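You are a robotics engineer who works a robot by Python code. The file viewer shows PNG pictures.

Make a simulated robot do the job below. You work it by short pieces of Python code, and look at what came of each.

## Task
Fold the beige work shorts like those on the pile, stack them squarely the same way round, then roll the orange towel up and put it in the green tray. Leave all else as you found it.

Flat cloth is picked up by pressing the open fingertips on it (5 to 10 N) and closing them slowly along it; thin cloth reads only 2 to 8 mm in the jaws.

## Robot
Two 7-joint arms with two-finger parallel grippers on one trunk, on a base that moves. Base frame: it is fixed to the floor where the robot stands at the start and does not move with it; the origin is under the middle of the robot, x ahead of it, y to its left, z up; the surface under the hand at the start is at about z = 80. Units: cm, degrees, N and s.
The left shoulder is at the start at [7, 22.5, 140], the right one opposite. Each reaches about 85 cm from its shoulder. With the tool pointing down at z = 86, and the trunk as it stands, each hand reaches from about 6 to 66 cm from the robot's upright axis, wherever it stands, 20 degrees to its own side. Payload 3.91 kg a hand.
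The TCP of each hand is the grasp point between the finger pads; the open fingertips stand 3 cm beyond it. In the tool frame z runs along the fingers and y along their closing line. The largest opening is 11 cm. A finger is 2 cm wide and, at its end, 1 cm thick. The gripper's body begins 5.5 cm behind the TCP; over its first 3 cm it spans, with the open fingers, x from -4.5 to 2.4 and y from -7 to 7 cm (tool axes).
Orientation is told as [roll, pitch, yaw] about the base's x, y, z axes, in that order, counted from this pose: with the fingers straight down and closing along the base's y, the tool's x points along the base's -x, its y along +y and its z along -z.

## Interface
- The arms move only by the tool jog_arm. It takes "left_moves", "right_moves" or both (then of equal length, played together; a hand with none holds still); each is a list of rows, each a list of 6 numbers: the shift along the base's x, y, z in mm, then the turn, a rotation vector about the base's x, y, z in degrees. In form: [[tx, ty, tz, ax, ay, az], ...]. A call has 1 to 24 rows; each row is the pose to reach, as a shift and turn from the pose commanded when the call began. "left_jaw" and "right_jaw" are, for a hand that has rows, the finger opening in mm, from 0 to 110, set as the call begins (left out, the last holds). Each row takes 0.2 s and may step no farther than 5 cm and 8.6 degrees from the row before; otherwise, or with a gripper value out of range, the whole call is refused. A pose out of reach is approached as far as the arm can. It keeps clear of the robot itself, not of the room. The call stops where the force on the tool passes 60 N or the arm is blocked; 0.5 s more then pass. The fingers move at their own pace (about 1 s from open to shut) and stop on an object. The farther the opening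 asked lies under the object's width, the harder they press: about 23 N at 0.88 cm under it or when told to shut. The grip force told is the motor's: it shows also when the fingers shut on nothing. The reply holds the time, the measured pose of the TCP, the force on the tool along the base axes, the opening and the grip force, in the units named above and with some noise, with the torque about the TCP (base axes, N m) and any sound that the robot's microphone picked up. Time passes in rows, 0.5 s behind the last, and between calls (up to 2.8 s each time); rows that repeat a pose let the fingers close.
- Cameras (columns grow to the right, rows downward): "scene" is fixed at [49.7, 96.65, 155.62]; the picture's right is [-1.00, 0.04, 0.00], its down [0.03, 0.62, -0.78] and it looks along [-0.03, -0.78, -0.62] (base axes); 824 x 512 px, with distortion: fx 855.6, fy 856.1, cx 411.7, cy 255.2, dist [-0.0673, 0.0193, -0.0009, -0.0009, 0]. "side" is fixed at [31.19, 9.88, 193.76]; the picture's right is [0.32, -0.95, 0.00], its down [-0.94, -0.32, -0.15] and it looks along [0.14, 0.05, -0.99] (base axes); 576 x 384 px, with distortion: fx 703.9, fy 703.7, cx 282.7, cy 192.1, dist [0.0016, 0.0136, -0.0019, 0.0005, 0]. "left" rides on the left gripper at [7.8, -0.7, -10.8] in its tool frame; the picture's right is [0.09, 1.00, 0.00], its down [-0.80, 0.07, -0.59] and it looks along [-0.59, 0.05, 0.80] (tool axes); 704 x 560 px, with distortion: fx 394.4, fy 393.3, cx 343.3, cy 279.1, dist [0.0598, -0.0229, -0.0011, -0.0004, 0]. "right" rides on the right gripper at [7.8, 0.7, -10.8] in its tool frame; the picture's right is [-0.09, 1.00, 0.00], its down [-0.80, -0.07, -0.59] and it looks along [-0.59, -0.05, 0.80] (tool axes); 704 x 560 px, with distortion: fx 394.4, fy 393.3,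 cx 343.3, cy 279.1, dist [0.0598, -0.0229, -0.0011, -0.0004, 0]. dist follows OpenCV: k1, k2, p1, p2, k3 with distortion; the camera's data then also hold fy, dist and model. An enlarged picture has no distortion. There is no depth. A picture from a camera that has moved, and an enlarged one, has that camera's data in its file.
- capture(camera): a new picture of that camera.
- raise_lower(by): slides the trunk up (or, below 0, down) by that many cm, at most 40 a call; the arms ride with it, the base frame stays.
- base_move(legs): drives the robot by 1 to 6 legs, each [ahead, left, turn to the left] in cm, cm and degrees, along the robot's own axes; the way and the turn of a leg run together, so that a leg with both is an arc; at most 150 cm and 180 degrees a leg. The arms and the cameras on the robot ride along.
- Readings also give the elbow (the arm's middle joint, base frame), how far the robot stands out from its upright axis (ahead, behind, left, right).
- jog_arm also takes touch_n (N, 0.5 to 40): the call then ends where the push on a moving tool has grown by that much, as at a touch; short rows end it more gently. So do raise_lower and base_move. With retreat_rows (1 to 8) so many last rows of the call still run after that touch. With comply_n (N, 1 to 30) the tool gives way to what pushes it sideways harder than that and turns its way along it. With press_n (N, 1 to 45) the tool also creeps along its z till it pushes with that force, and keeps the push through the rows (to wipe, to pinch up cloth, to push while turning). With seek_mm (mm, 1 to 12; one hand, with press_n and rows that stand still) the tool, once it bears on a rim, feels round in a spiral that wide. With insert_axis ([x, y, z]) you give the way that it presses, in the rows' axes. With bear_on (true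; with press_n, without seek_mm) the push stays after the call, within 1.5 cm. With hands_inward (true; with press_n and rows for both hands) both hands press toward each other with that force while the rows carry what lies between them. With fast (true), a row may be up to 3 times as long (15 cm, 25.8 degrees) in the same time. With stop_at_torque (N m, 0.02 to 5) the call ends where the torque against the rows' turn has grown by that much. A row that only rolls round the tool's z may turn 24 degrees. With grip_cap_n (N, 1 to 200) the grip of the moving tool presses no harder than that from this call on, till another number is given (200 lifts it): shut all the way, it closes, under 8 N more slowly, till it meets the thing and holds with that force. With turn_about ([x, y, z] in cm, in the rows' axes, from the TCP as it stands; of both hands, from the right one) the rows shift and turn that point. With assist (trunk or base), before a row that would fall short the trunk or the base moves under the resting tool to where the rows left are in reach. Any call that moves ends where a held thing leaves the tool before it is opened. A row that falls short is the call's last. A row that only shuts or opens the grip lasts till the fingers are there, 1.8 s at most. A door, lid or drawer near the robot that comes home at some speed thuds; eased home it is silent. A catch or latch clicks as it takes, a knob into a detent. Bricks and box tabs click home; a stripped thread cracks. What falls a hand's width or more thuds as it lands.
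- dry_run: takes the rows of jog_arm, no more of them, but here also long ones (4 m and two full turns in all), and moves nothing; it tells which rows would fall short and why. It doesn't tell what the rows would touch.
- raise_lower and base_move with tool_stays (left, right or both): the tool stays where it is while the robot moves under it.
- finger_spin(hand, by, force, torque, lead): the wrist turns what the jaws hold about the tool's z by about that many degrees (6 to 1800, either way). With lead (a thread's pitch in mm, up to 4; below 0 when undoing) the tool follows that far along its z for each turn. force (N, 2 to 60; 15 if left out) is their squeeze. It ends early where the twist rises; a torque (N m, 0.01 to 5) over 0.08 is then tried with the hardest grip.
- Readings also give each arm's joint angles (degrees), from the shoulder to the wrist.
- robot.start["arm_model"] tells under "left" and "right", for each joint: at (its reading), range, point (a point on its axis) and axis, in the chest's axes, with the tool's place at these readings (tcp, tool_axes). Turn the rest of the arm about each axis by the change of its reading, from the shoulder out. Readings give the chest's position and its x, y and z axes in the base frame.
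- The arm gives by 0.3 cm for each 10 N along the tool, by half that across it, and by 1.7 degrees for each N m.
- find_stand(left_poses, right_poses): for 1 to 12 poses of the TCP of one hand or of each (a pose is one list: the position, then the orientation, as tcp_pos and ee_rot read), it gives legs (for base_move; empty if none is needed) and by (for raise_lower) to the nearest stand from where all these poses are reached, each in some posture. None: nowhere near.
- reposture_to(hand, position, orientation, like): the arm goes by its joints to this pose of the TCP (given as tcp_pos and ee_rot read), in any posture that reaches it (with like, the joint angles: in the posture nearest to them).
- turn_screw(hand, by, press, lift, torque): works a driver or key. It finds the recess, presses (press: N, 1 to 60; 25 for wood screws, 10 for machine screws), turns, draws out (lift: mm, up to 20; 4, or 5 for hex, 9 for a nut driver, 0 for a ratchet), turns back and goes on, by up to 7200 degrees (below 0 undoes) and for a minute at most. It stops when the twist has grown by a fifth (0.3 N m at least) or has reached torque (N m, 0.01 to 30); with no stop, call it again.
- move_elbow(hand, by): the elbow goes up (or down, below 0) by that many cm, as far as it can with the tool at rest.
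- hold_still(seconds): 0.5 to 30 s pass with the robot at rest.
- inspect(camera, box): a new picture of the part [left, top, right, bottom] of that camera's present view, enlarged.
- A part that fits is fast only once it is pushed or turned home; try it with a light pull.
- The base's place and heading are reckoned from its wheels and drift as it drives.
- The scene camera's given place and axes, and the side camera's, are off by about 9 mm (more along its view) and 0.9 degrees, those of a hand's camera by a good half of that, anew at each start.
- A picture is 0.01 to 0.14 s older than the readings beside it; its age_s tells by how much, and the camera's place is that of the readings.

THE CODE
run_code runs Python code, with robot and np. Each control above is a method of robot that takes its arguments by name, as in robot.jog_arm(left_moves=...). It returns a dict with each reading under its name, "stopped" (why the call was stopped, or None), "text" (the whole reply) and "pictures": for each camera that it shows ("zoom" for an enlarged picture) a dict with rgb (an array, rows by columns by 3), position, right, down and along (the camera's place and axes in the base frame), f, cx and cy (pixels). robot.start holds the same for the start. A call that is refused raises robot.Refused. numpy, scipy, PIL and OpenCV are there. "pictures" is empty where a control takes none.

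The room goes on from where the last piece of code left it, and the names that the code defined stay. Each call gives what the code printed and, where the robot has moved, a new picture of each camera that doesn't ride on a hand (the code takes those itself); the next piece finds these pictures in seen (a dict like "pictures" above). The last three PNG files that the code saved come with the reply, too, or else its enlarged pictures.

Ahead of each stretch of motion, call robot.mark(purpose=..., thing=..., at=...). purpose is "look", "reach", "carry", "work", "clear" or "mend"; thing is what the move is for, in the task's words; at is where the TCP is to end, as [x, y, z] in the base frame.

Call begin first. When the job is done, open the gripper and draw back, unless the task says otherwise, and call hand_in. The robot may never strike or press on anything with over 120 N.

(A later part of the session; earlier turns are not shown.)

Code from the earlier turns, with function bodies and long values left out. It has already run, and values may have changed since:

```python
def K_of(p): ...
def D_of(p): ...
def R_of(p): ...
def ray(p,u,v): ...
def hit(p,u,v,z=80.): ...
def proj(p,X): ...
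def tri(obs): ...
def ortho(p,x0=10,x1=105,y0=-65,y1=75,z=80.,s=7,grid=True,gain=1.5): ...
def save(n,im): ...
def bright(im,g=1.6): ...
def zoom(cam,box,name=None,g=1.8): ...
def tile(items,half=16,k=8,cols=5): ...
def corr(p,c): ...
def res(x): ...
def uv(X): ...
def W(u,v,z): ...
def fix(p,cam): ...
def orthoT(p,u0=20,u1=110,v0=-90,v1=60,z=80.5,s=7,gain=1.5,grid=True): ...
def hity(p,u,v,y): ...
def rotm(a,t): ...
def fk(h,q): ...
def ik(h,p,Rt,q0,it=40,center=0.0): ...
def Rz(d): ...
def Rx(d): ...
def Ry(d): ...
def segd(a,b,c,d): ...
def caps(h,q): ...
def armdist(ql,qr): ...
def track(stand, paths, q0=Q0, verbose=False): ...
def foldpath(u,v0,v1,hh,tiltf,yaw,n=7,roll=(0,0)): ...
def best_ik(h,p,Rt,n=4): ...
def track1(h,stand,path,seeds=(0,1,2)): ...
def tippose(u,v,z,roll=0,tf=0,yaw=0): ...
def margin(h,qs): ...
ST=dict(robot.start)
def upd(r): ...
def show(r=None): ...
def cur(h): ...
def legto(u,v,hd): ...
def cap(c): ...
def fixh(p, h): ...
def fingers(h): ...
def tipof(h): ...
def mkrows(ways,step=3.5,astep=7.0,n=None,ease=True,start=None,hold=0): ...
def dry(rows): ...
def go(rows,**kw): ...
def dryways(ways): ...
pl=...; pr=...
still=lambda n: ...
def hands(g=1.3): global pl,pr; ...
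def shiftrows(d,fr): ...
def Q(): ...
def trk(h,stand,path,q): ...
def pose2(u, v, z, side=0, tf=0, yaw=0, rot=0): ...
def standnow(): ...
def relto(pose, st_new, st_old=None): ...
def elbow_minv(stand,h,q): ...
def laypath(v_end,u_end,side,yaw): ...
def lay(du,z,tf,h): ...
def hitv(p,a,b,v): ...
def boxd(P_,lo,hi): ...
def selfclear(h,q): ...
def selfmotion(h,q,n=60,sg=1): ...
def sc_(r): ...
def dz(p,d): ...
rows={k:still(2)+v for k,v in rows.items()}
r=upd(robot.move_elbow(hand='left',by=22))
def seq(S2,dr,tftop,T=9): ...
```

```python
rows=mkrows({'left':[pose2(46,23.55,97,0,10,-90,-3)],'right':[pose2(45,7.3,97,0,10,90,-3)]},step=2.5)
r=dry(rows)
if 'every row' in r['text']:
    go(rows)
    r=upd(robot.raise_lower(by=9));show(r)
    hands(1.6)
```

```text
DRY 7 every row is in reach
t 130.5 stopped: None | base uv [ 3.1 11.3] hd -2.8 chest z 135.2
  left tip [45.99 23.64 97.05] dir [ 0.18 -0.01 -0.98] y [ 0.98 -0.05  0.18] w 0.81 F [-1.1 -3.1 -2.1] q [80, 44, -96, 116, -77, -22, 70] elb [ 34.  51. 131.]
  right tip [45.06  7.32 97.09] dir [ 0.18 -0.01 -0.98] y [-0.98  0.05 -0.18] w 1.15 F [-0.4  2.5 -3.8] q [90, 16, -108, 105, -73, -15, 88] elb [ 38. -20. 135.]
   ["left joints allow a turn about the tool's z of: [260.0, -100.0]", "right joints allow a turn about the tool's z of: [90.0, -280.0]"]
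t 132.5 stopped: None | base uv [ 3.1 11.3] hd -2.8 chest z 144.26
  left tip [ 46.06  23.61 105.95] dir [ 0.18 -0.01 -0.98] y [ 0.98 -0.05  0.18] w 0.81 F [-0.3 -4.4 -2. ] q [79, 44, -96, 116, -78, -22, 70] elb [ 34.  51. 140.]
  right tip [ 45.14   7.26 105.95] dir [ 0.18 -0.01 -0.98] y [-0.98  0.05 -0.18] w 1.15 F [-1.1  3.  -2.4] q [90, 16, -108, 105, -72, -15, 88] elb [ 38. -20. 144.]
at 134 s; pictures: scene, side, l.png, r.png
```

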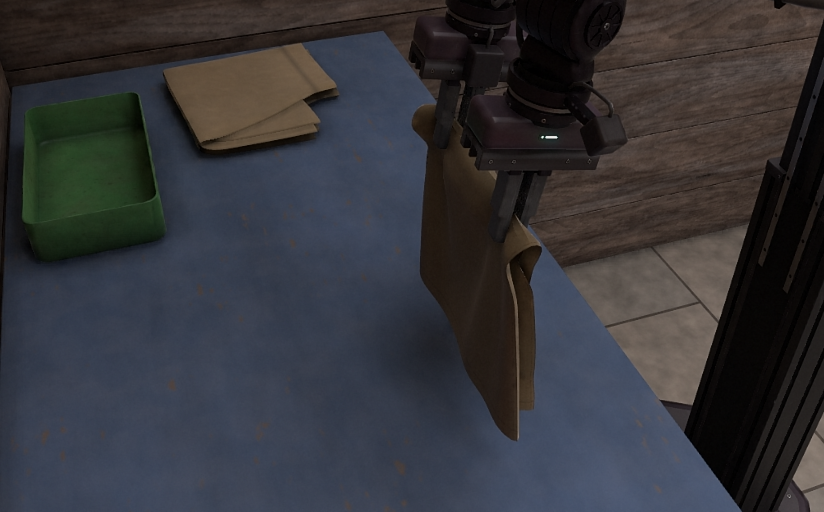

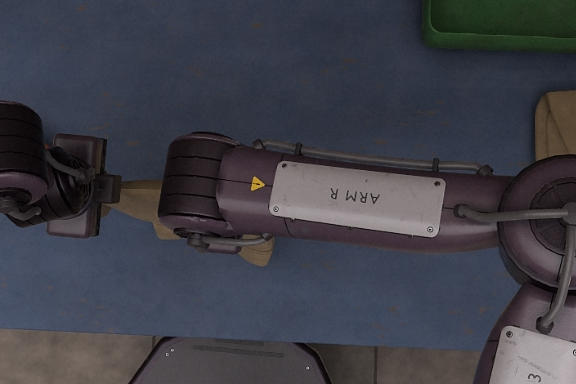

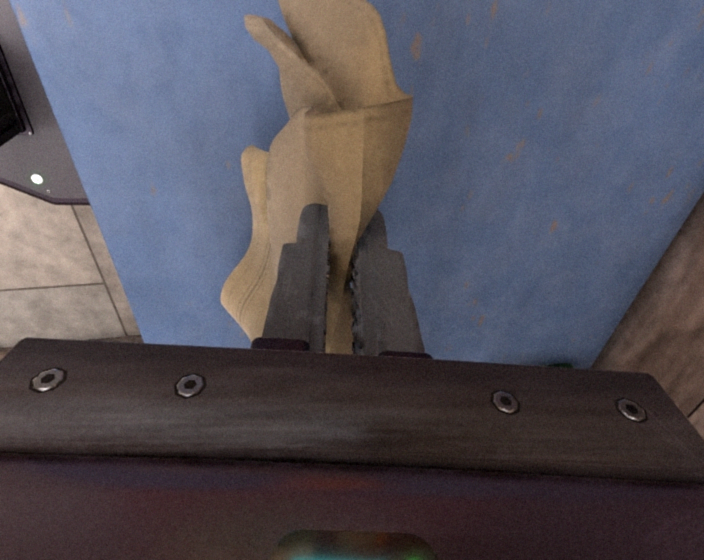

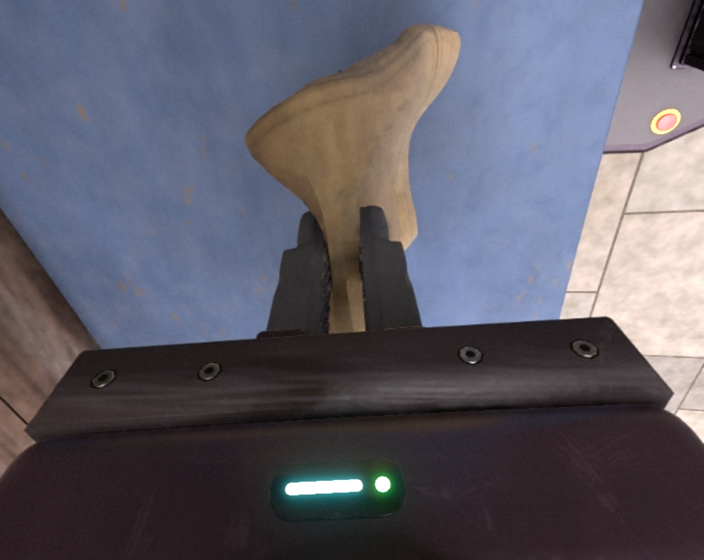

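```python
SEP=16.05
def pair(c,ang,z,tf):
    b=np.array([-np.sin(np.radians(ang)),np.cos(np.radians(ang))])
    l=np.array(c)+b*SEP/2;r_=np.array(c)-b*SEP/2
    return {'left':pose2(*l,z,0,tf,-90,ang),'right':pose2(*r_,z,0,tf,90,ang)}
def pairways(lst): return {h:[p[h] for p in lst] for h in('left','right')}
S1=(3,-16,-33)
tgt=pair((33,-56),5,106,10)
tl=relto(tgt['left'],S1);tr_=relto(tgt['right'],S1)
c1=((tl[0]+3*tl[1][:,2]+tr_[0]+3*tr_[1][:,2])/2)[:2];a1=5+standnow()[2]-S1[2]
c0=((tipof('left')+tipof('right'))/2)[:2];print(c0,c1,a1)
rows=mkrows(pairways([pair(c0+(c1-c0)*f,-3+(a1+3)*f,106,10) for f in(0.25,0.5,0.75,1)]),step=2.8,astep=4)
r=dry(rows)
if 'every row' in r['text']:
    go(rows)
    e=uv(ST['right_elbow']);so=standnow()
    print('elbow at S1',Rz(S1[2]-so[2])@(e-[so[0],so[1],0])+[S1[0],S1[1],0])
```

```text
[45.60045104 15.43490909] [49.15042518 -8.16527451] 35.2
DRY 12 every row is in reach
t 139.1 stopped: None | base uv [ 3.1 11.3] hd -2.8 chest z 143.97
  left tip [ 44.56  -1.55 106.05] dir [ 0.13  0.11 -0.99] y [0.81 0.57 0.17] w 0.78 F [-0.4 -1.4 -0.6] q [95, -15, -112, 77, -74, 2, 131] elb [ 39.  22. 146.]
  right tip [ 53.92 -14.67 105.9 ] dir [ 0.14  0.1  -0.98] y [-0.81 -0.56 -0.18] w 1.1 F [-1.3 -0.4 -2.5] q [99, 48, -119, 97, -57, 1, 10] elb [ 29. -34. 146.]
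   ["left joints allow a turn about the tool's z of: [80.0, -40.0]", "right joints allow a turn about the tool's z of: [170.0, -190.0]"]
elbow at S1 [  2.24125029 -68.0222337  146.3       ]
at 139 s; pictures: scene, side
```

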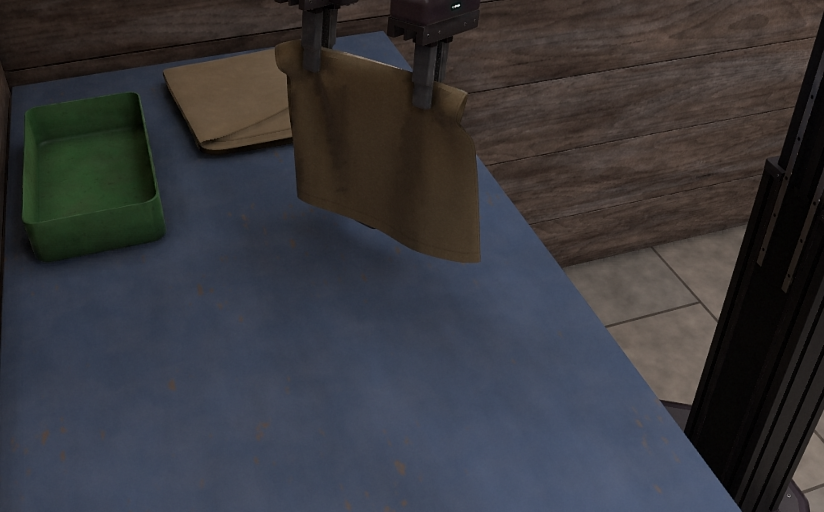

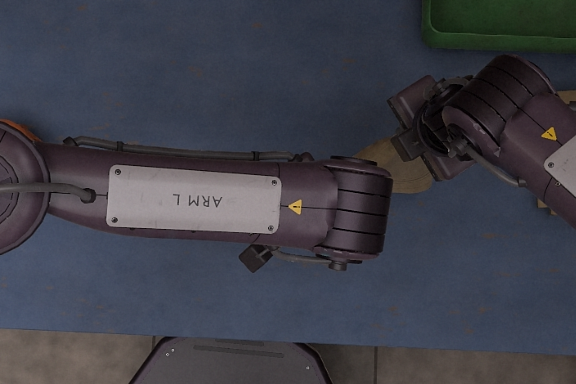

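```python
r=upd(robot.base_move(legs=[legto(*S1)]));show(r)
hands(1.6)
save('a.png',np.hstack([orthoT(pl,25,80,-85,-30,z=82.2,s=10,gain=1.5),orthoT(pr,25,80,-85,-30,z=82.2,s=10,gain=1.5)]))
sc=cap('scene');print(proj(sc,fingers('left')),proj(sc,fingers('right')))
```

```text
t 143.8 stopped: None | base uv [  2.8 -16.4] hd -32.2 chest z 143.97
  left tip [ 33.17 -47.86 105.99] dir [ 0.17  0.03 -0.99] y [0.98 0.1  0.17] w 0.78 F [-0.2 -0.6  0.4] q [95, -15, -112, 77, -75, 2, 131] elb [ 40. -24. 146.]
  right tip [ 34.93 -63.92 105.82] dir [ 0.18  0.02 -0.98] y [-0.98 -0.1  -0.18] w 1.13 F [ 0.4  2.9 -0.5] q [99, 49, -119, 97, -57, 1, 10] elb [  3. -68. 146.]
[[389.09026523 -42.87721903]
 [399.20817568 -42.63386624]] [[360.33518486 -71.71829766]
 [348.93511682 -72.22736968]]
at 146 s; pictures: scene, side, l.png, r.png, a.png
```

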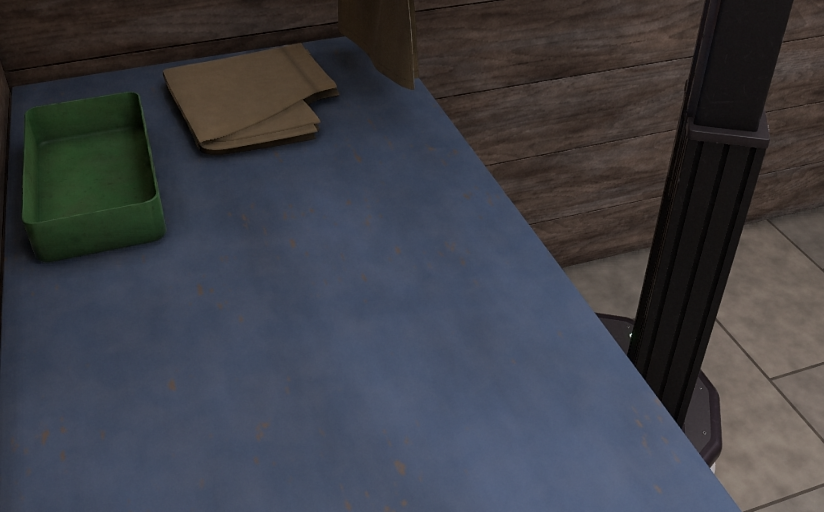

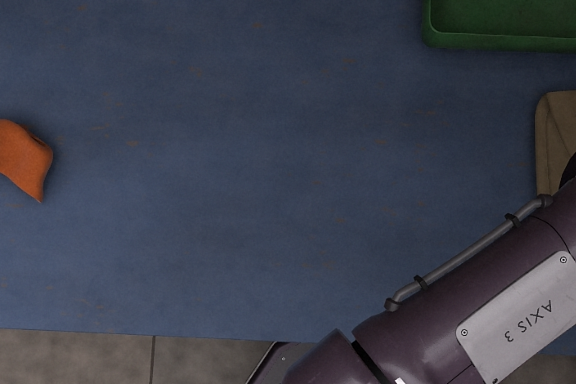

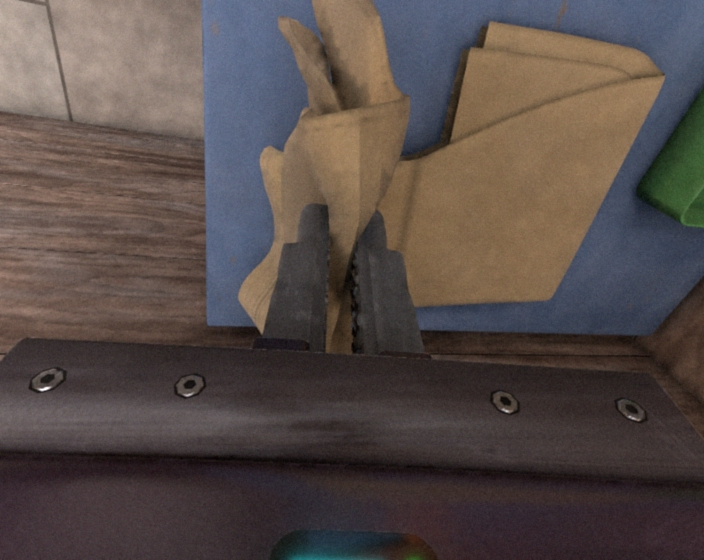

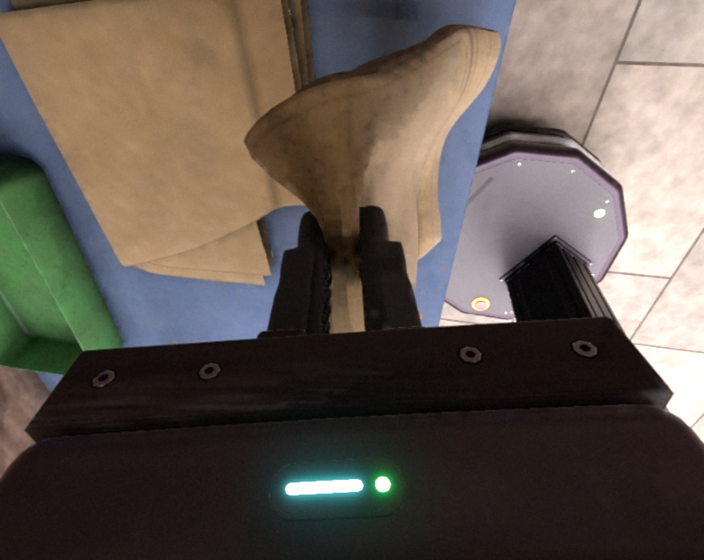

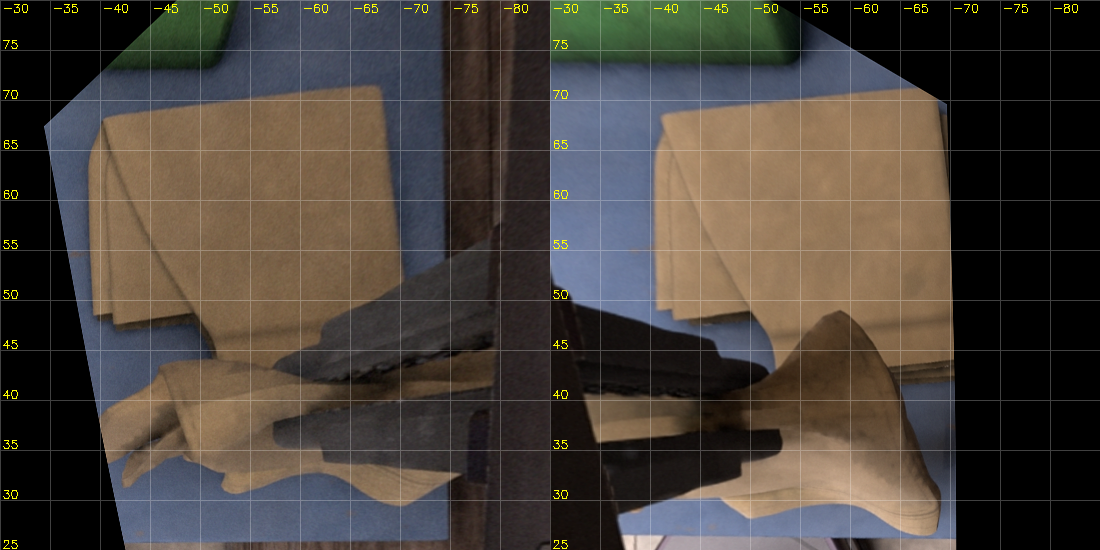

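```python
A,e1=tri([(pl,664,75),(pr,122,264)]);B,e2=tri([(pl,551,299),(pr,1,10)]);A=uv(A);B=uv(B);print(A.round(1),B.round(1),np.round(e1+e2,2))
ang=np.degrees(np.arctan2(B[0]-A[0],A[1]-B[1]));print(ang)
PC=(A+B)[:2]/2;av=np.array([np.cos(np.radians(ang)),np.sin(np.radians(ang))]);bv=np.array([-av[1],av[0]])
CE=PC+0.25*bv-4.1*av;print(PC,CE)
def layp(du,z,tf): return pair(CE+av*du,ang,z,tf)
S2=(24.8,-16.4,-32.2)
path=[layp(-15.7,99,10),layp(-9.2,92.3,4),layp(-4.2,87,-3),layp(0,84.5,-8),layp(2.5,85,-8),layp(2.5,90,0)]
dryways({h:[dz(relto(p[h],S2),7) for p in path] for h in('left','right')})
q=Q()['right']
for p in path:
    w,qq=trk('right',(*S2,137),[p['right']],q);q=qq[0];print(round(w,1),q.round(),np.round(elbow_minv((*S2,137),'right',q)))
```

```text
[ 69.7 -40.2  80.7] [ 72.3 -68.6  80.8] [0.13 0.13 0.67 0.67]
5.139143324622422
[ 70.99438536 -54.43394386] [ 66.88847325 -54.55220531]
DRY right hand would fall short: row 4, 5, 6 (row 4: joint 3 at its end (1 is at the shoulder); short by 1.1 cm and 1.0 degrees; another posture of the arm reaches the last pose; with assist the robot looks for a place from which the rows are in reach)
0.0 [  92.   58. -110.  104.  -62.   -4.    7.] [-69. -69.]
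0.0 [  81.   38. -107.   79.  -63.   -3.    4.] [-67. -67.]
0.0 [  74.   16. -107.   45.  -67.    3.   -5.] [-59. -59.]
1.2 [  70.   -8. -144.   13.  -57.   39.    4.] [-49. -49.]
2.9 [  69.  -11. -144.    9.  -58.   42.    4.] [-48. -48.]
0.0 [  78.    0. -123.   26.  -63.   23.   -3.] [-53. -54.]
at 149 s; pictures: scene, side
```

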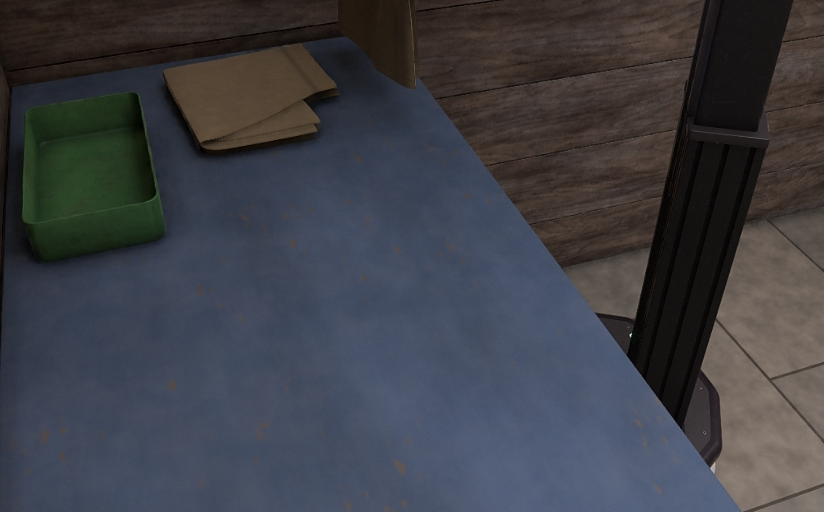

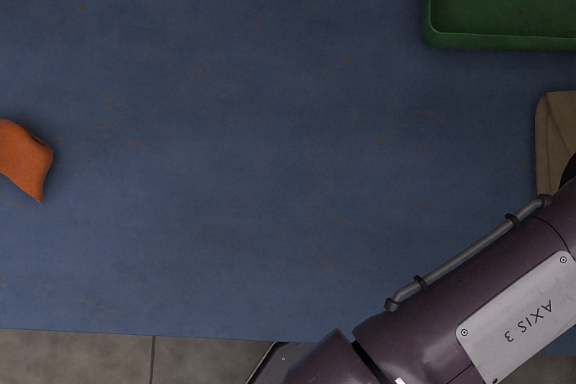

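```python
PC=np.array([69.85,-54.5]);ang=5.8;av=np.array([np.cos(np.radians(ang)),np.sin(np.radians(ang))]);bv=np.array([-av[1],av[0]]);CE=PC+0.25*bv-4.1*av
path=[layp(-13.7,97,10),layp(-9.2,92.3,4),layp(-4.2,87,-3),layp(0,84.5,-8),layp(2.5,85,-8),layp(2.5,90,0)]
for S2 in[(25.5,-18,-28),(26,-18,-26),(26,-19.5,-28),(26,-17,-22)]:
    print(S2);dryways({h:[dz(relto(p[h],S2),9) for p in path] for h in('left','right')})
    q=Q()['right'];o=[]
    for p in path:
        w,qq=trk('right',(*S2,135),[p['right']],q);q=qq[0];o.append((round(w,1),round(q[3]),round(elbow_minv((*S2,135),'right',q)[1])))
    print(np.array(o).tolist())
```

```text
(25.5, -18, -28)
DRY every row is in reach
[[0.0, 109.0, -71.0], [0.0, 92.0, -70.0], [0.0, 65.0, -65.0], [0.0, 30.0, -57.0], [0.0, 13.0, -51.0], [0.0, 50.0, -62.0]]
(26, -18, -26)
DRY left hand would fall short: row 1 (row 1: the arm would meet the robot's body; short by 2.8 cm and 2.0 degrees; another posture of the arm reaches the last pose; with assist the robot looks for a place from which the rows are in reach)
[[0.0, 111.0, -71.0], [0.0, 95.0, -70.0], [0.0, 69.0, -66.0], [0.0, 39.0, -59.0], [0.0, 22.0, -55.0], [0.0, 56.0, -63.0]]
(26, -19.5, -28)
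DRY every row is in reach
[[0.0, 112.0, -73.0], [0.0, 95.0, -71.0], [0.0, 69.0, -67.0], [0.0, 38.0, -59.0], [0.0, 18.0, -54.0], [0.0, 54.0, -64.0]]
(26, -17, -22)
DRY left hand would fall short: row 1, 2, 3, 4, 5, 6 (row 1: the arm would meet the robot's body; short by 5.8 cm and 5.0 degrees; another posture of the arm reaches the last pose; with assist the robot looks for a place from which the rows are in reach)
[[0.0, 113.0, -71.0], [0.0, 97.0, -70.0], [0.0, 73.0, -66.0], [0.0, 46.0, -60.0], [0.0, 33.0, -57.0], [0.0, 60.0, -64.0]]
at 149 s; pictures: scene, side
```

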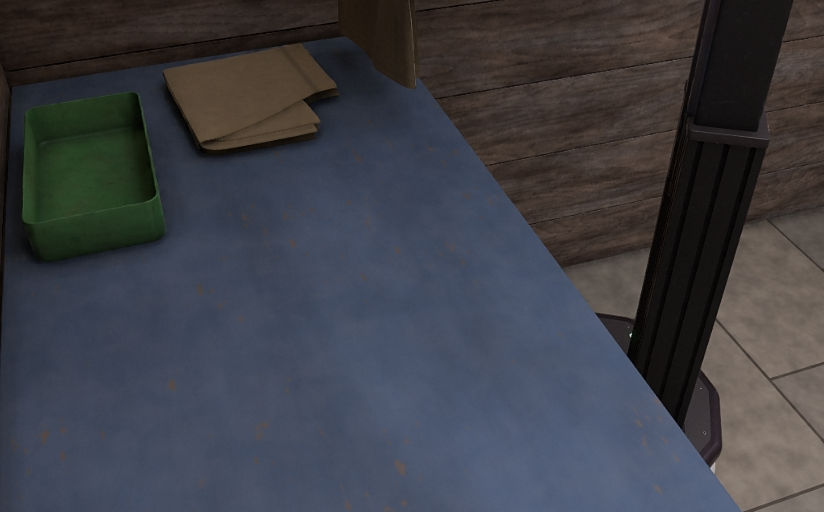

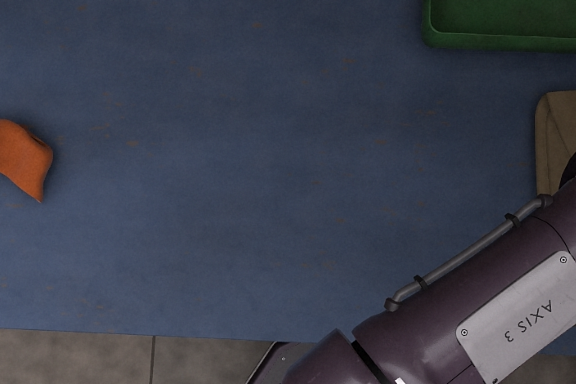

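```python
so=standnow()
for z in(22,27):
    print(z,[ (Rz(-so[2])@(uv(hit(pr,*px,z))-[so[0],so[1],0]))[:2].round(1) for px in[(502,279),(556,238),(590,262),(508,283),(555,244),(484,137),(625,235),(445,300)]])
print('edge',uv(hit(pr,515,2,80)).round(1),uv(hit(pr,440,320,80)).round(1),uv(hit(pl,203,2,80)).round(1),uv(hit(pl,207,324,80)).round(1))
sc=cap('scene')
for px in[(690,122),(692,135),(768,140),(765,115),(686,85)]:
    print(px,[(Rz(-so[2])@(hitv(sc,*px,v)-[so[0],so[1],0])).round(1) for v in(-8,-12,-18)])
zoom('right',[420,110,660,330],'a.png',1.8);zoom('scene',[600,0,824,200],'b.png',3)
```

```text
22 [array([-7.7, 11.2]), array([-8.1, -6.6]), array([-20.3,  -6.7]), array([-10. ,  11.2]), array([-9.3, -5.2]), array([ 25.1, -15. ]), array([-19.6, -16.8]), array([-1. , 27.5])]
27 [array([-4.5,  9. ]), array([-4.8, -7.9]), array([-16.4,  -8. ]), array([-6.7,  9. ]), array([-6. , -6.6]), array([ 26.6, -15.9]), array([-15.8, -17.5]), array([ 1.9, 24.5])]
edge [ 25.8 -70.3  80. ] [ 26.1 -36.2  80. ] [ 25.7 -42.6  80. ] [ 25.9 -76.6  80. ]
(690, 122) [array([-5.3,  6.6, 92.3]), array([-6. ,  1.4, 89.4]), array([-7.1, -6.4, 85.1])]
(692, 135) [array([-6.1,  6.1, 89.9]), array([-6.8,  0.9, 86.9]), array([-8. , -6.9, 82.5])]
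(768, 140) [array([-18.6,  -1.8,  86.2]), array([-19.9,  -7.4,  83. ]), array([-22. , -15.7,  78.3])]
(765, 115) [array([-16.9,  -0.7,  90.9]), array([-18.1,  -6.2,  88. ]), array([-20. , -14.5,  83.6])]
(686, 85) [array([-3.5,  7.7, 98.5]), array([-4.1,  2.6, 96. ]), array([-5.1, -5.1, 92.1])]
at 149 s; pictures: a.png, b.png
```

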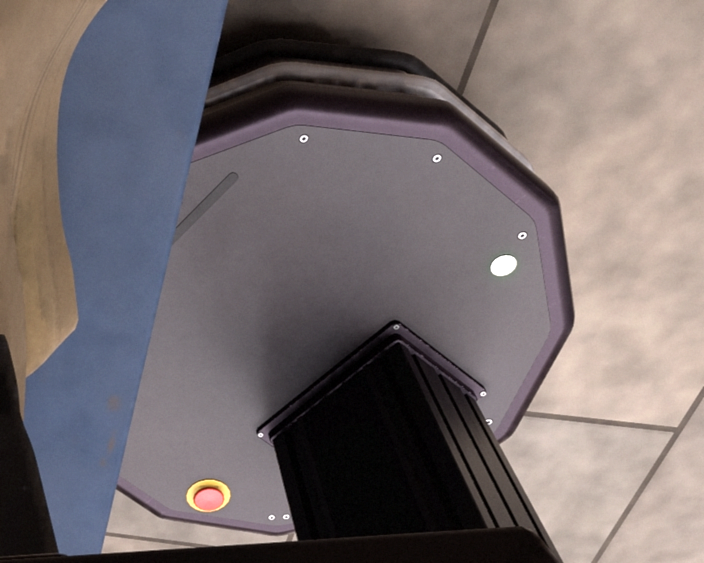

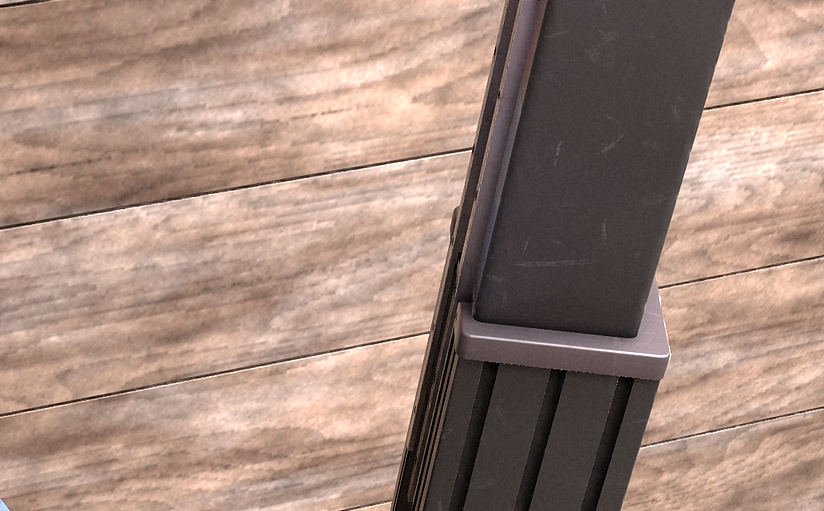

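```python
print('wall',uv(hit(pl,2,113,0)).round(1),uv(hit(pl,200,141,0)).round(1))
r=upd(robot.raise_lower(by=-8.5));show(r)
zoom('scene',[270,0,470,130],'a.png',2.5)
so=standnow()
r=upd(robot.base_move(legs=[legto(so[0]+17,so[1],so[2])]));show(r)
hands(1.6);zoom('scene',[150,0,400,160],'b.png',2.5)
```

```text
wall [-29.5 -80.9   0. ] [ 16.6 -80.3   0. ]
t 150.3 stopped: None | base uv [  2.8 -16.4] hd -32.2 chest z 135.43
  left tip [ 33.29 -47.64  97.58] dir [ 0.17  0.03 -0.99] y [0.98 0.1  0.17] w 0.78 F [-1.  -0.9 -0.1] q [95, -15, -112, 77, -75, 2, 131] elb [ 40. -24. 137.]
  right tip [ 35.03 -63.72  97.46] dir [ 0.18  0.02 -0.98] y [-0.98 -0.1  -0.18] w 1.13 F [ 0.5  0.  -2.4] q [99, 49, -119, 98, -57, 1, 10] elb [  3. -68. 138.]
t 153.0 stopped: None | base uv [ 20.2 -16. ] hd -32.4 chest z 135.43
  left tip [ 50.52 -47.77  97.47] dir [ 0.17  0.03 -0.99] y [0.98 0.1  0.17] w 0.78 F [-0.9 -0.7 -0.8] q [95, -15, -112, 77, -74, 2, 131] elb [ 57. -24. 137.]
  right tip [ 52.2  -63.83  97.31] dir [ 0.17  0.02 -0.98] y [-0.98 -0.1  -0.17] w 1.13 F [-2.   1.4 -2.4] q [99, 48, -119, 97, -57, 1, 10] elb [ 21. -68. 138.]
at 153 s; pictures: scene, side, l.png, r.png, b.png
```

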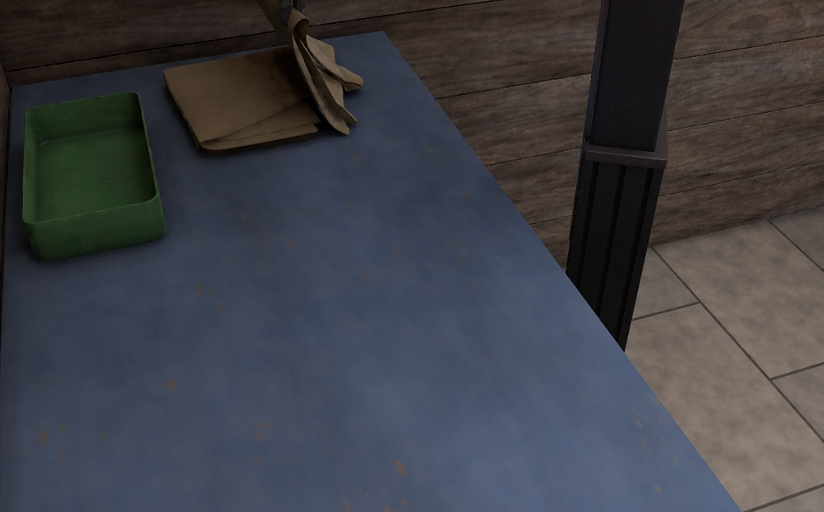

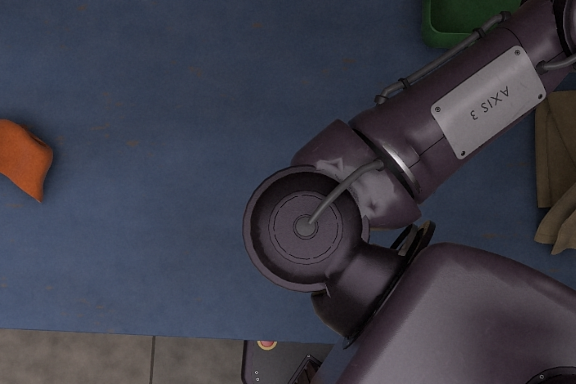

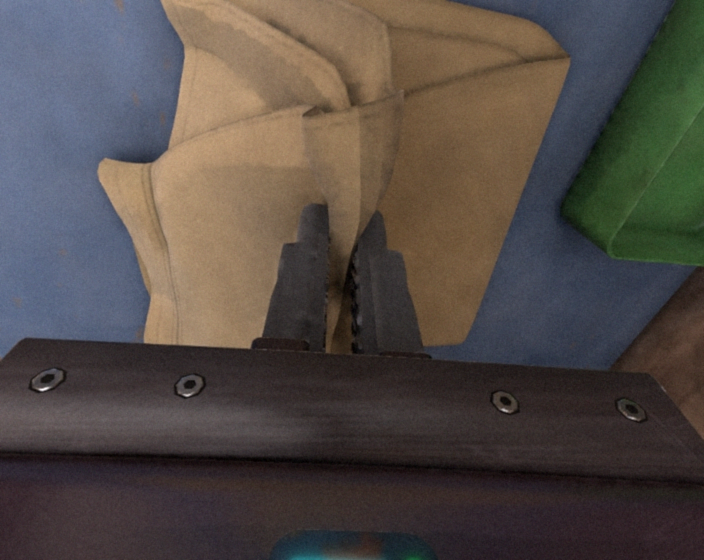

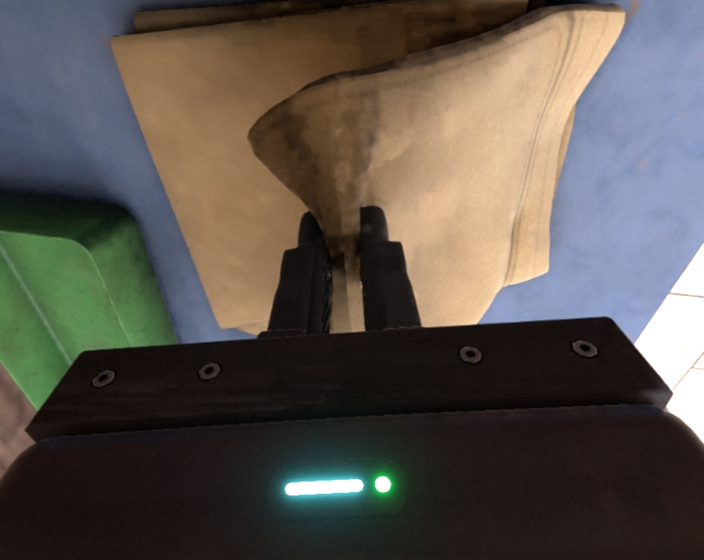

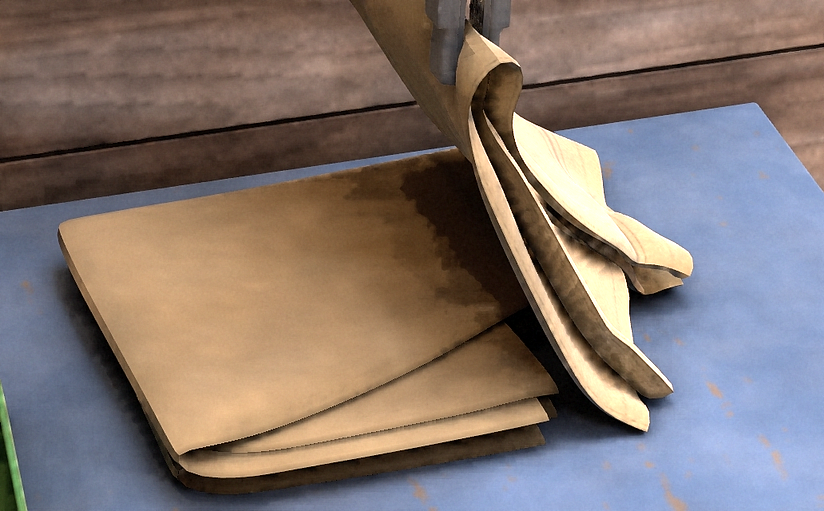

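```python
pl0=cap('left');pr0=cap('right')
for nm,(a,b) in{'corr':(pl,pr),'raw':(pl0,pr0)}.items():
    A,e1=tri([(a,570,58),(b,220,326)]);B,e2=tri([(a,465,343),(b,111,38)]);print(nm,uv(A).round(1),uv(B).round(1),np.round(e1+e2,2))
    print('  ',[uv(hit(p,x,y,82.3)).round(1)[:2] for p,x,y in[(a,570,58),(b,220,326),(a,465,343),(b,111,38)]])
```

```text
corr [ 68.6 -40.6  81.6] [ 71.3 -68.3  82.2] [0.05 0.05 0.34 0.34]
   [array([ 68. , -40.6]), array([ 68.2, -41.3]), array([ 71.6, -68.4]), array([ 70.8, -68.4])]
raw [ 68.5 -40.8  81.9] [ 70.7 -67.9  83. ] [0.01 0.01 0.26 0.26]
   [array([ 68.2, -40.8]), array([ 68.3, -41.2]), array([ 71.6, -68.8]), array([ 70.9, -67.9])]
at 153 s; pictures: none, as the robot has not moved
```

```python
PC=np.array([69.6,-54.6]);CE=PC+0.25*bv-4.1*av
rows=mkrows(pairways([layp(-9.5,92.5,5),layp(-5,87.8,0)]),step=2.0)
r=dry(rows)
if 'every row' in r['text']:
    go(rows)
    r=upd(robot.base_move(legs=[legto(24.0,-19.5,-27)],tool_stays='both'));show(r)
    hands(1.6);zoom('scene',[150,0,400,160],'b.png',2.5)
```

```text
DRY 9 every row is in reach
t 155.2 stopped: None | base uv [ 20.2 -16. ] hd -32.4 chest z 135.43
  left tip [ 59.53 -47.32  87.86] dir [ 0.01  0.   -1.  ] y [0.99 0.1  0.01] w 0.78 F [-0.1 -0.4 -0.4] q [83, -8, -121, 59, -61, 8, 109] elb [ 59. -21. 131.]
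  right tip [ 61.23 -63.27  87.93] dir [ 0. -0. -1.] y [-0.99 -0.1  -0.  ] w 1.13 F [-1.9  0.3 -2. ] q [84, 16, -122, 53, -59, 14, 5] elb [ 35. -60. 131.]
   ["left joints allow a turn about the tool's z of: [300.0, -120.0]", "right joints allow a turn about the tool's z of: [200.0, -190.0]"]
t 157.3 stopped: None | base uv [ 23.8 -19.7] hd -26.7 chest z 135.58
  left tip [ 59.59 -47.27  87.88] dir [ 0.  0. -1.] y [0.99 0.1  0.  ] w 0.78 F [ 0.4 -0.1 -0.4] q [84, -10, -120, 68, -61, 4, 113] elb [ 63. -22. 131.]
  right tip [ 61.21 -63.23  87.9 ] dir [ 0.  0. -1.] y [-0.99 -0.1  -0.  ] w 1.13 F [ 0.3  1.1 -3. ] q [85, 32, -119, 77, -58, 3, 14] elb [ 37. -68. 132.]
at 157 s; pictures: scene, side, l.png, r.png, b.png
```

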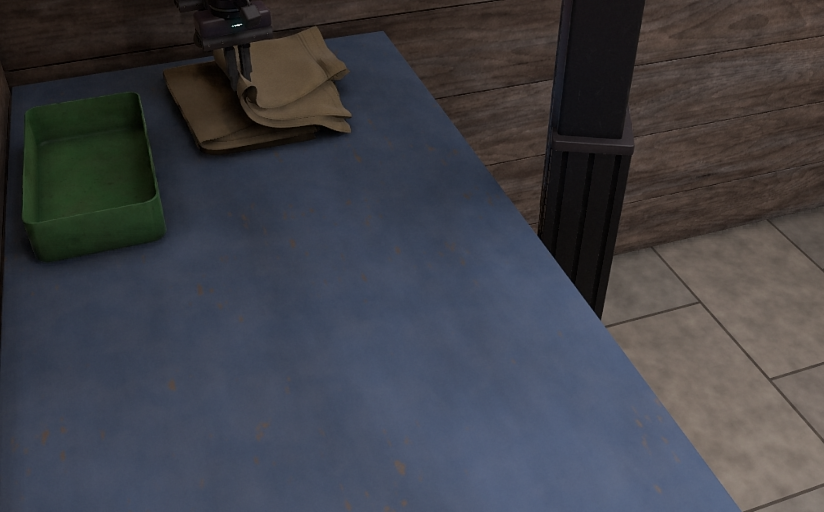

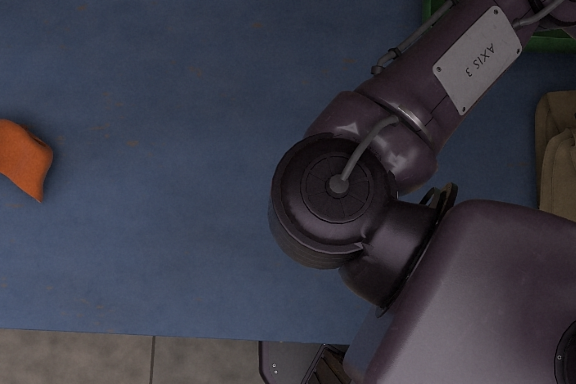

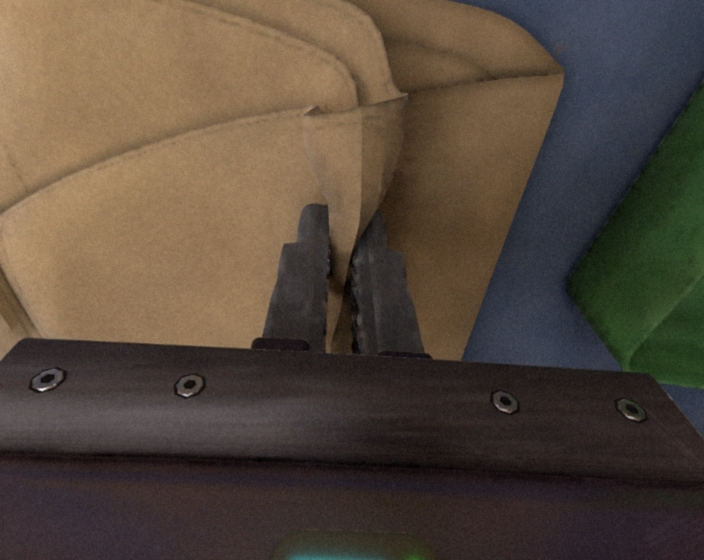

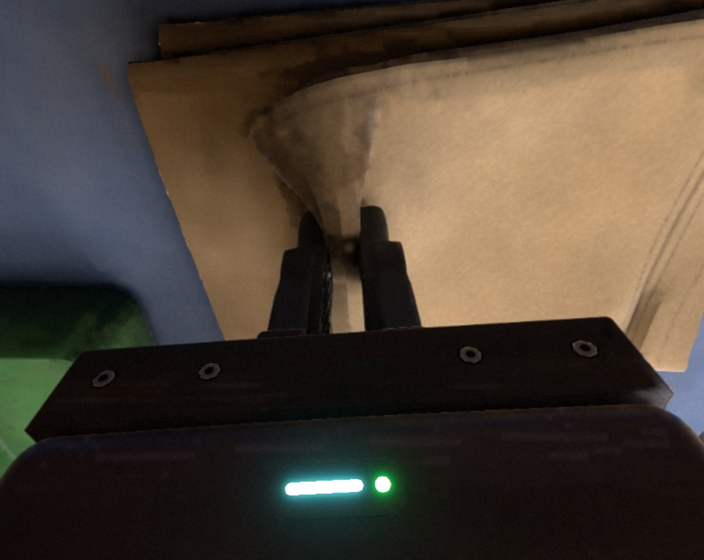

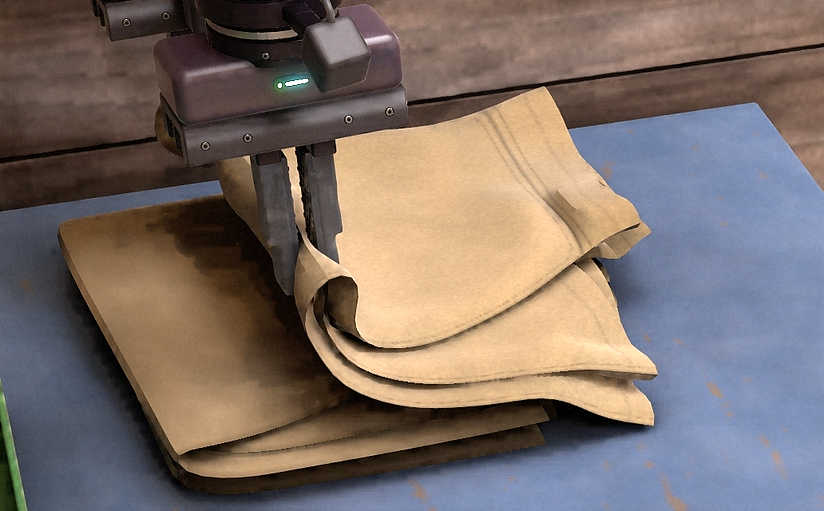

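```python
save('a.png',np.hstack([orthoT(pl,38,76,-62,-32,z=82.5,s=16,gain=1.8),orthoT(pr,38,76,-76,-46,z=82.5,s=16,gain=1.6)]))
sc=cap('scene');sd=cap('side')
zq=fix(zoom('scene',[150,0,400,160]),'scene')
save('b.png',np.hstack([orthoT(zq,34,76,-76,-32,z=82.8,s=12,gain=2),orthoT(sd,34,76,-60,-32,z=82.5,s=12,gain=2)]))
print([uv(hit(pl,563,75,82.3)).round(1),uv(hit(pr,129,62,82.3)).round(1)])
```

```text
[array([ 68.1, -40.8,  82.3]), array([ 70.5, -68.5,  82.3])]
at 157 s; pictures: a.png, b.png
```

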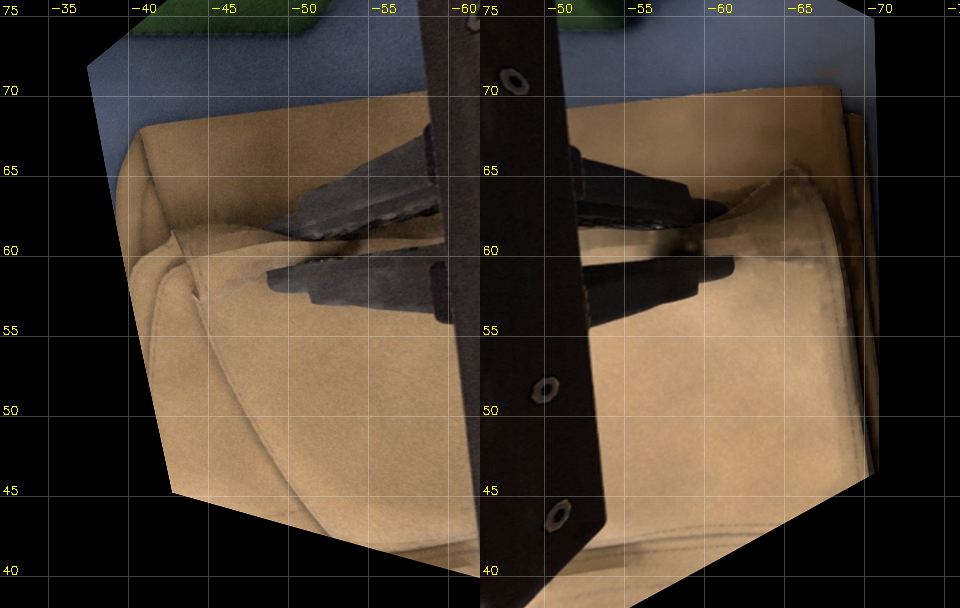

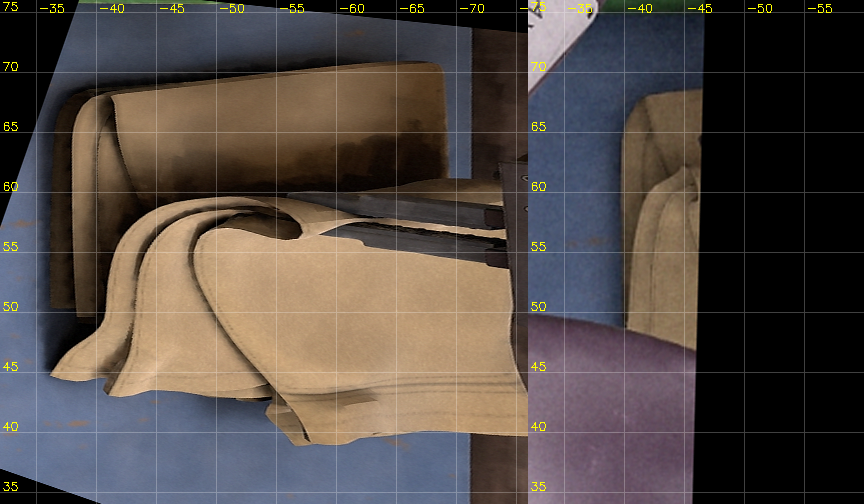

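```python
rows=mkrows(pairways([layp(-1.8,85,-6),layp(0.4,84.2,-11)]),step=1.3,astep=4)
r=dry(rows)
if 'every row' in r['text']:
    go(rows)
    hands(1.8);zq=fix(zoom('scene',[150,0,400,160],'b.png',2.5),'scene')
    save('a.png',np.hstack([orthoT(pl,38,76,-62,-32,z=82.5,s=16,gain=1.8),orthoT(pr,38,76,-76,-46,z=82.5,s=16,gain=1.6)]))
```

```text
DRY 8 every row is in reach
t 159.3 stopped: None | base uv [ 23.8 -19.7] hd -26.7 chest z 135.59
  left tip [ 65.   -46.84  84.45] dir [-0.2  -0.02 -0.98] y [ 0.97  0.1  -0.2 ] w 0.87 F [-5.4  0.5  5.5] q [77, -10, -124, 46, -56, 23, 96] elb [ 62. -22. 128.]
  right tip [ 66.88 -62.71  84.25] dir [-0.19 -0.02 -0.98] y [-0.98 -0.1   0.19] w 1.13 F [-1.5 -1.  -1.8] q [73, -3, -136, 20, -66, 33, 1] elb [ 47. -53. 126.]
   ["left joints allow a turn about the tool's z of: [290.0, -140.0]", "right joints allow a turn about the tool's z of: [170.0, -180.0]"]
at 159 s; pictures: scene, side, r.png, b.png, a.png
```

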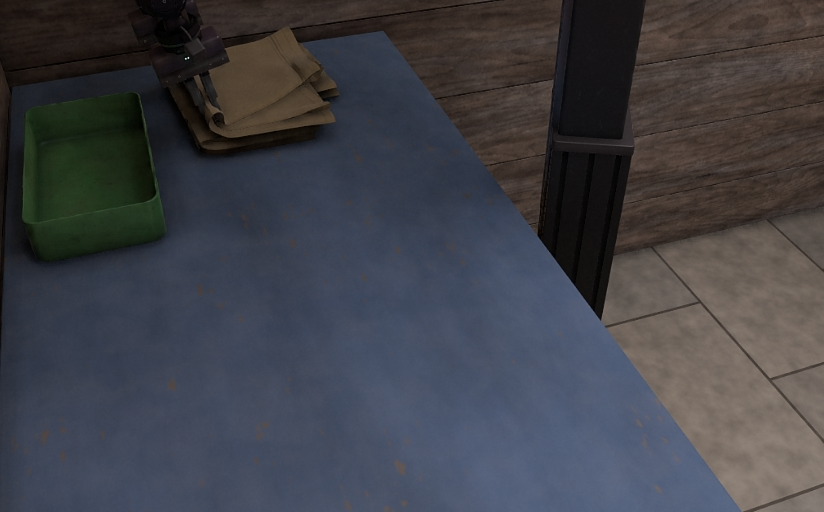

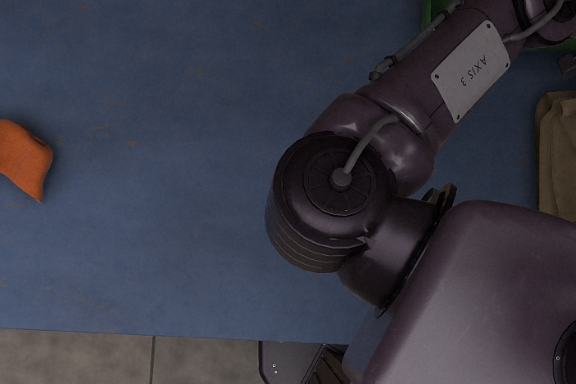

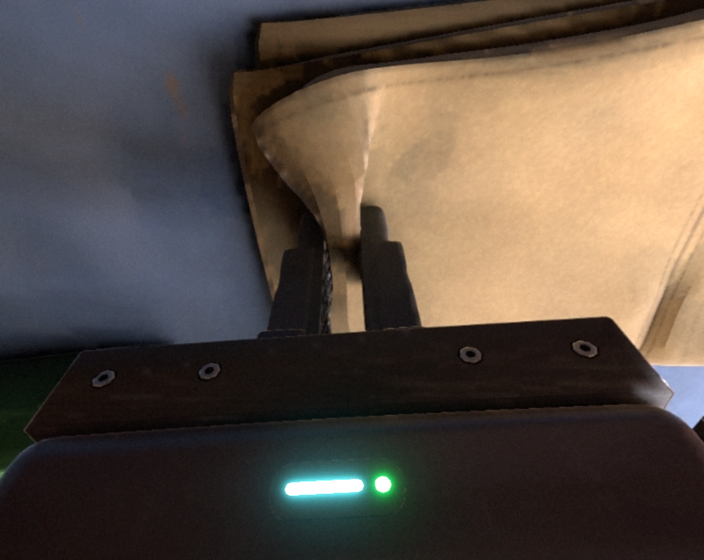

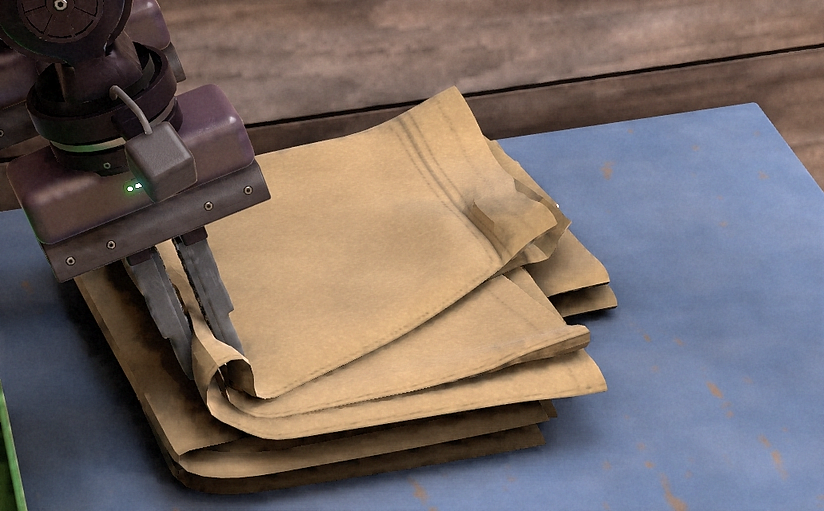

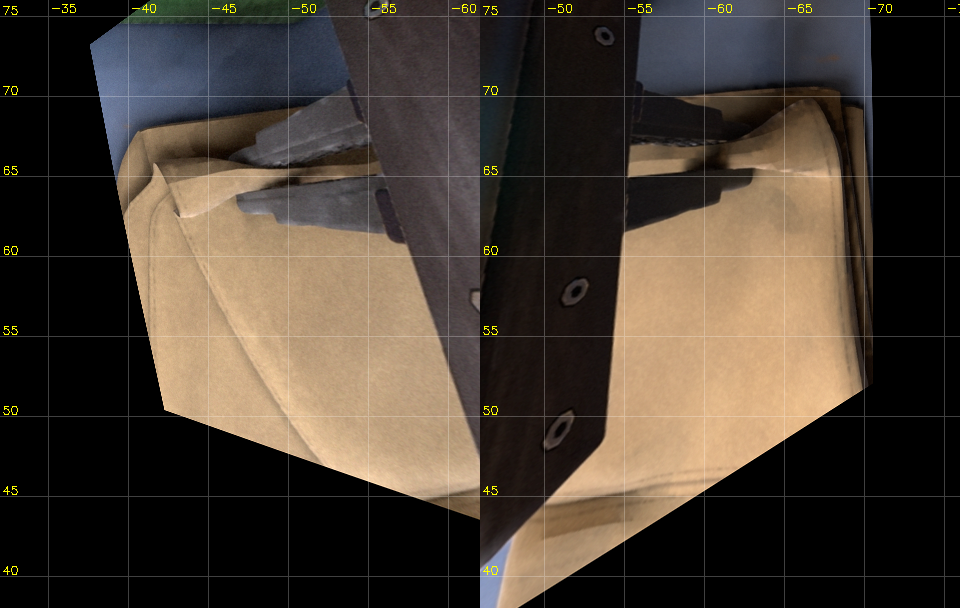

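```python
rows=mkrows(pairways([layp(1.4,85.2,-8),layp(3.2,86,-3),layp(4.5,89.5,3)]),step=1.1,astep=4)
rows={k:[list(np.array(v[0])*f) for f in(0.3,0.6)]+v for k,v in rows.items()}
r=dry(rows)
if 'every row' in r['text']:
    robot.mark(purpose='clear',thing='beige work shorts',at=list(W(69,-46.5,92.5)))
    go(rows,left_jaw=36,right_jaw=36)
    hands(1.8);zq=fix(zoom('scene',[150,0,400,160],'b.png',2.5),'scene')
```

```text
DRY 10 every row is in reach
t 161.6 stopped: None | base uv [ 23.8 -19.7] hd -26.7 chest z 135.47
  left tip [ 69.34 -46.33  89.27] dir [ 0.06  0.01 -1.  ] y [0.99 0.1  0.06] w 3.59 F [-0.1  0.3 -1. ] q [85, -7, -121, 58, -62, 7, 102] elb [ 64. -21. 132.]
  right tip [ 70.69 -62.27  89.46] dir [ 0.05  0.01 -1.  ] y [-0.99 -0.1  -0.05] w 3.63 F [-0.4 -1.1 -3.7] q [82, 18, -112, 53, -62, 8, 6] elb [ 42. -63. 131.]
   ["left joints allow a turn about the tool's z of: [290.0, -140.0]", "right joints allow a turn about the tool's z of: [190.0, -200.0]"]
at 162 s; pictures: scene, side, l.png, r.png, b.png
```

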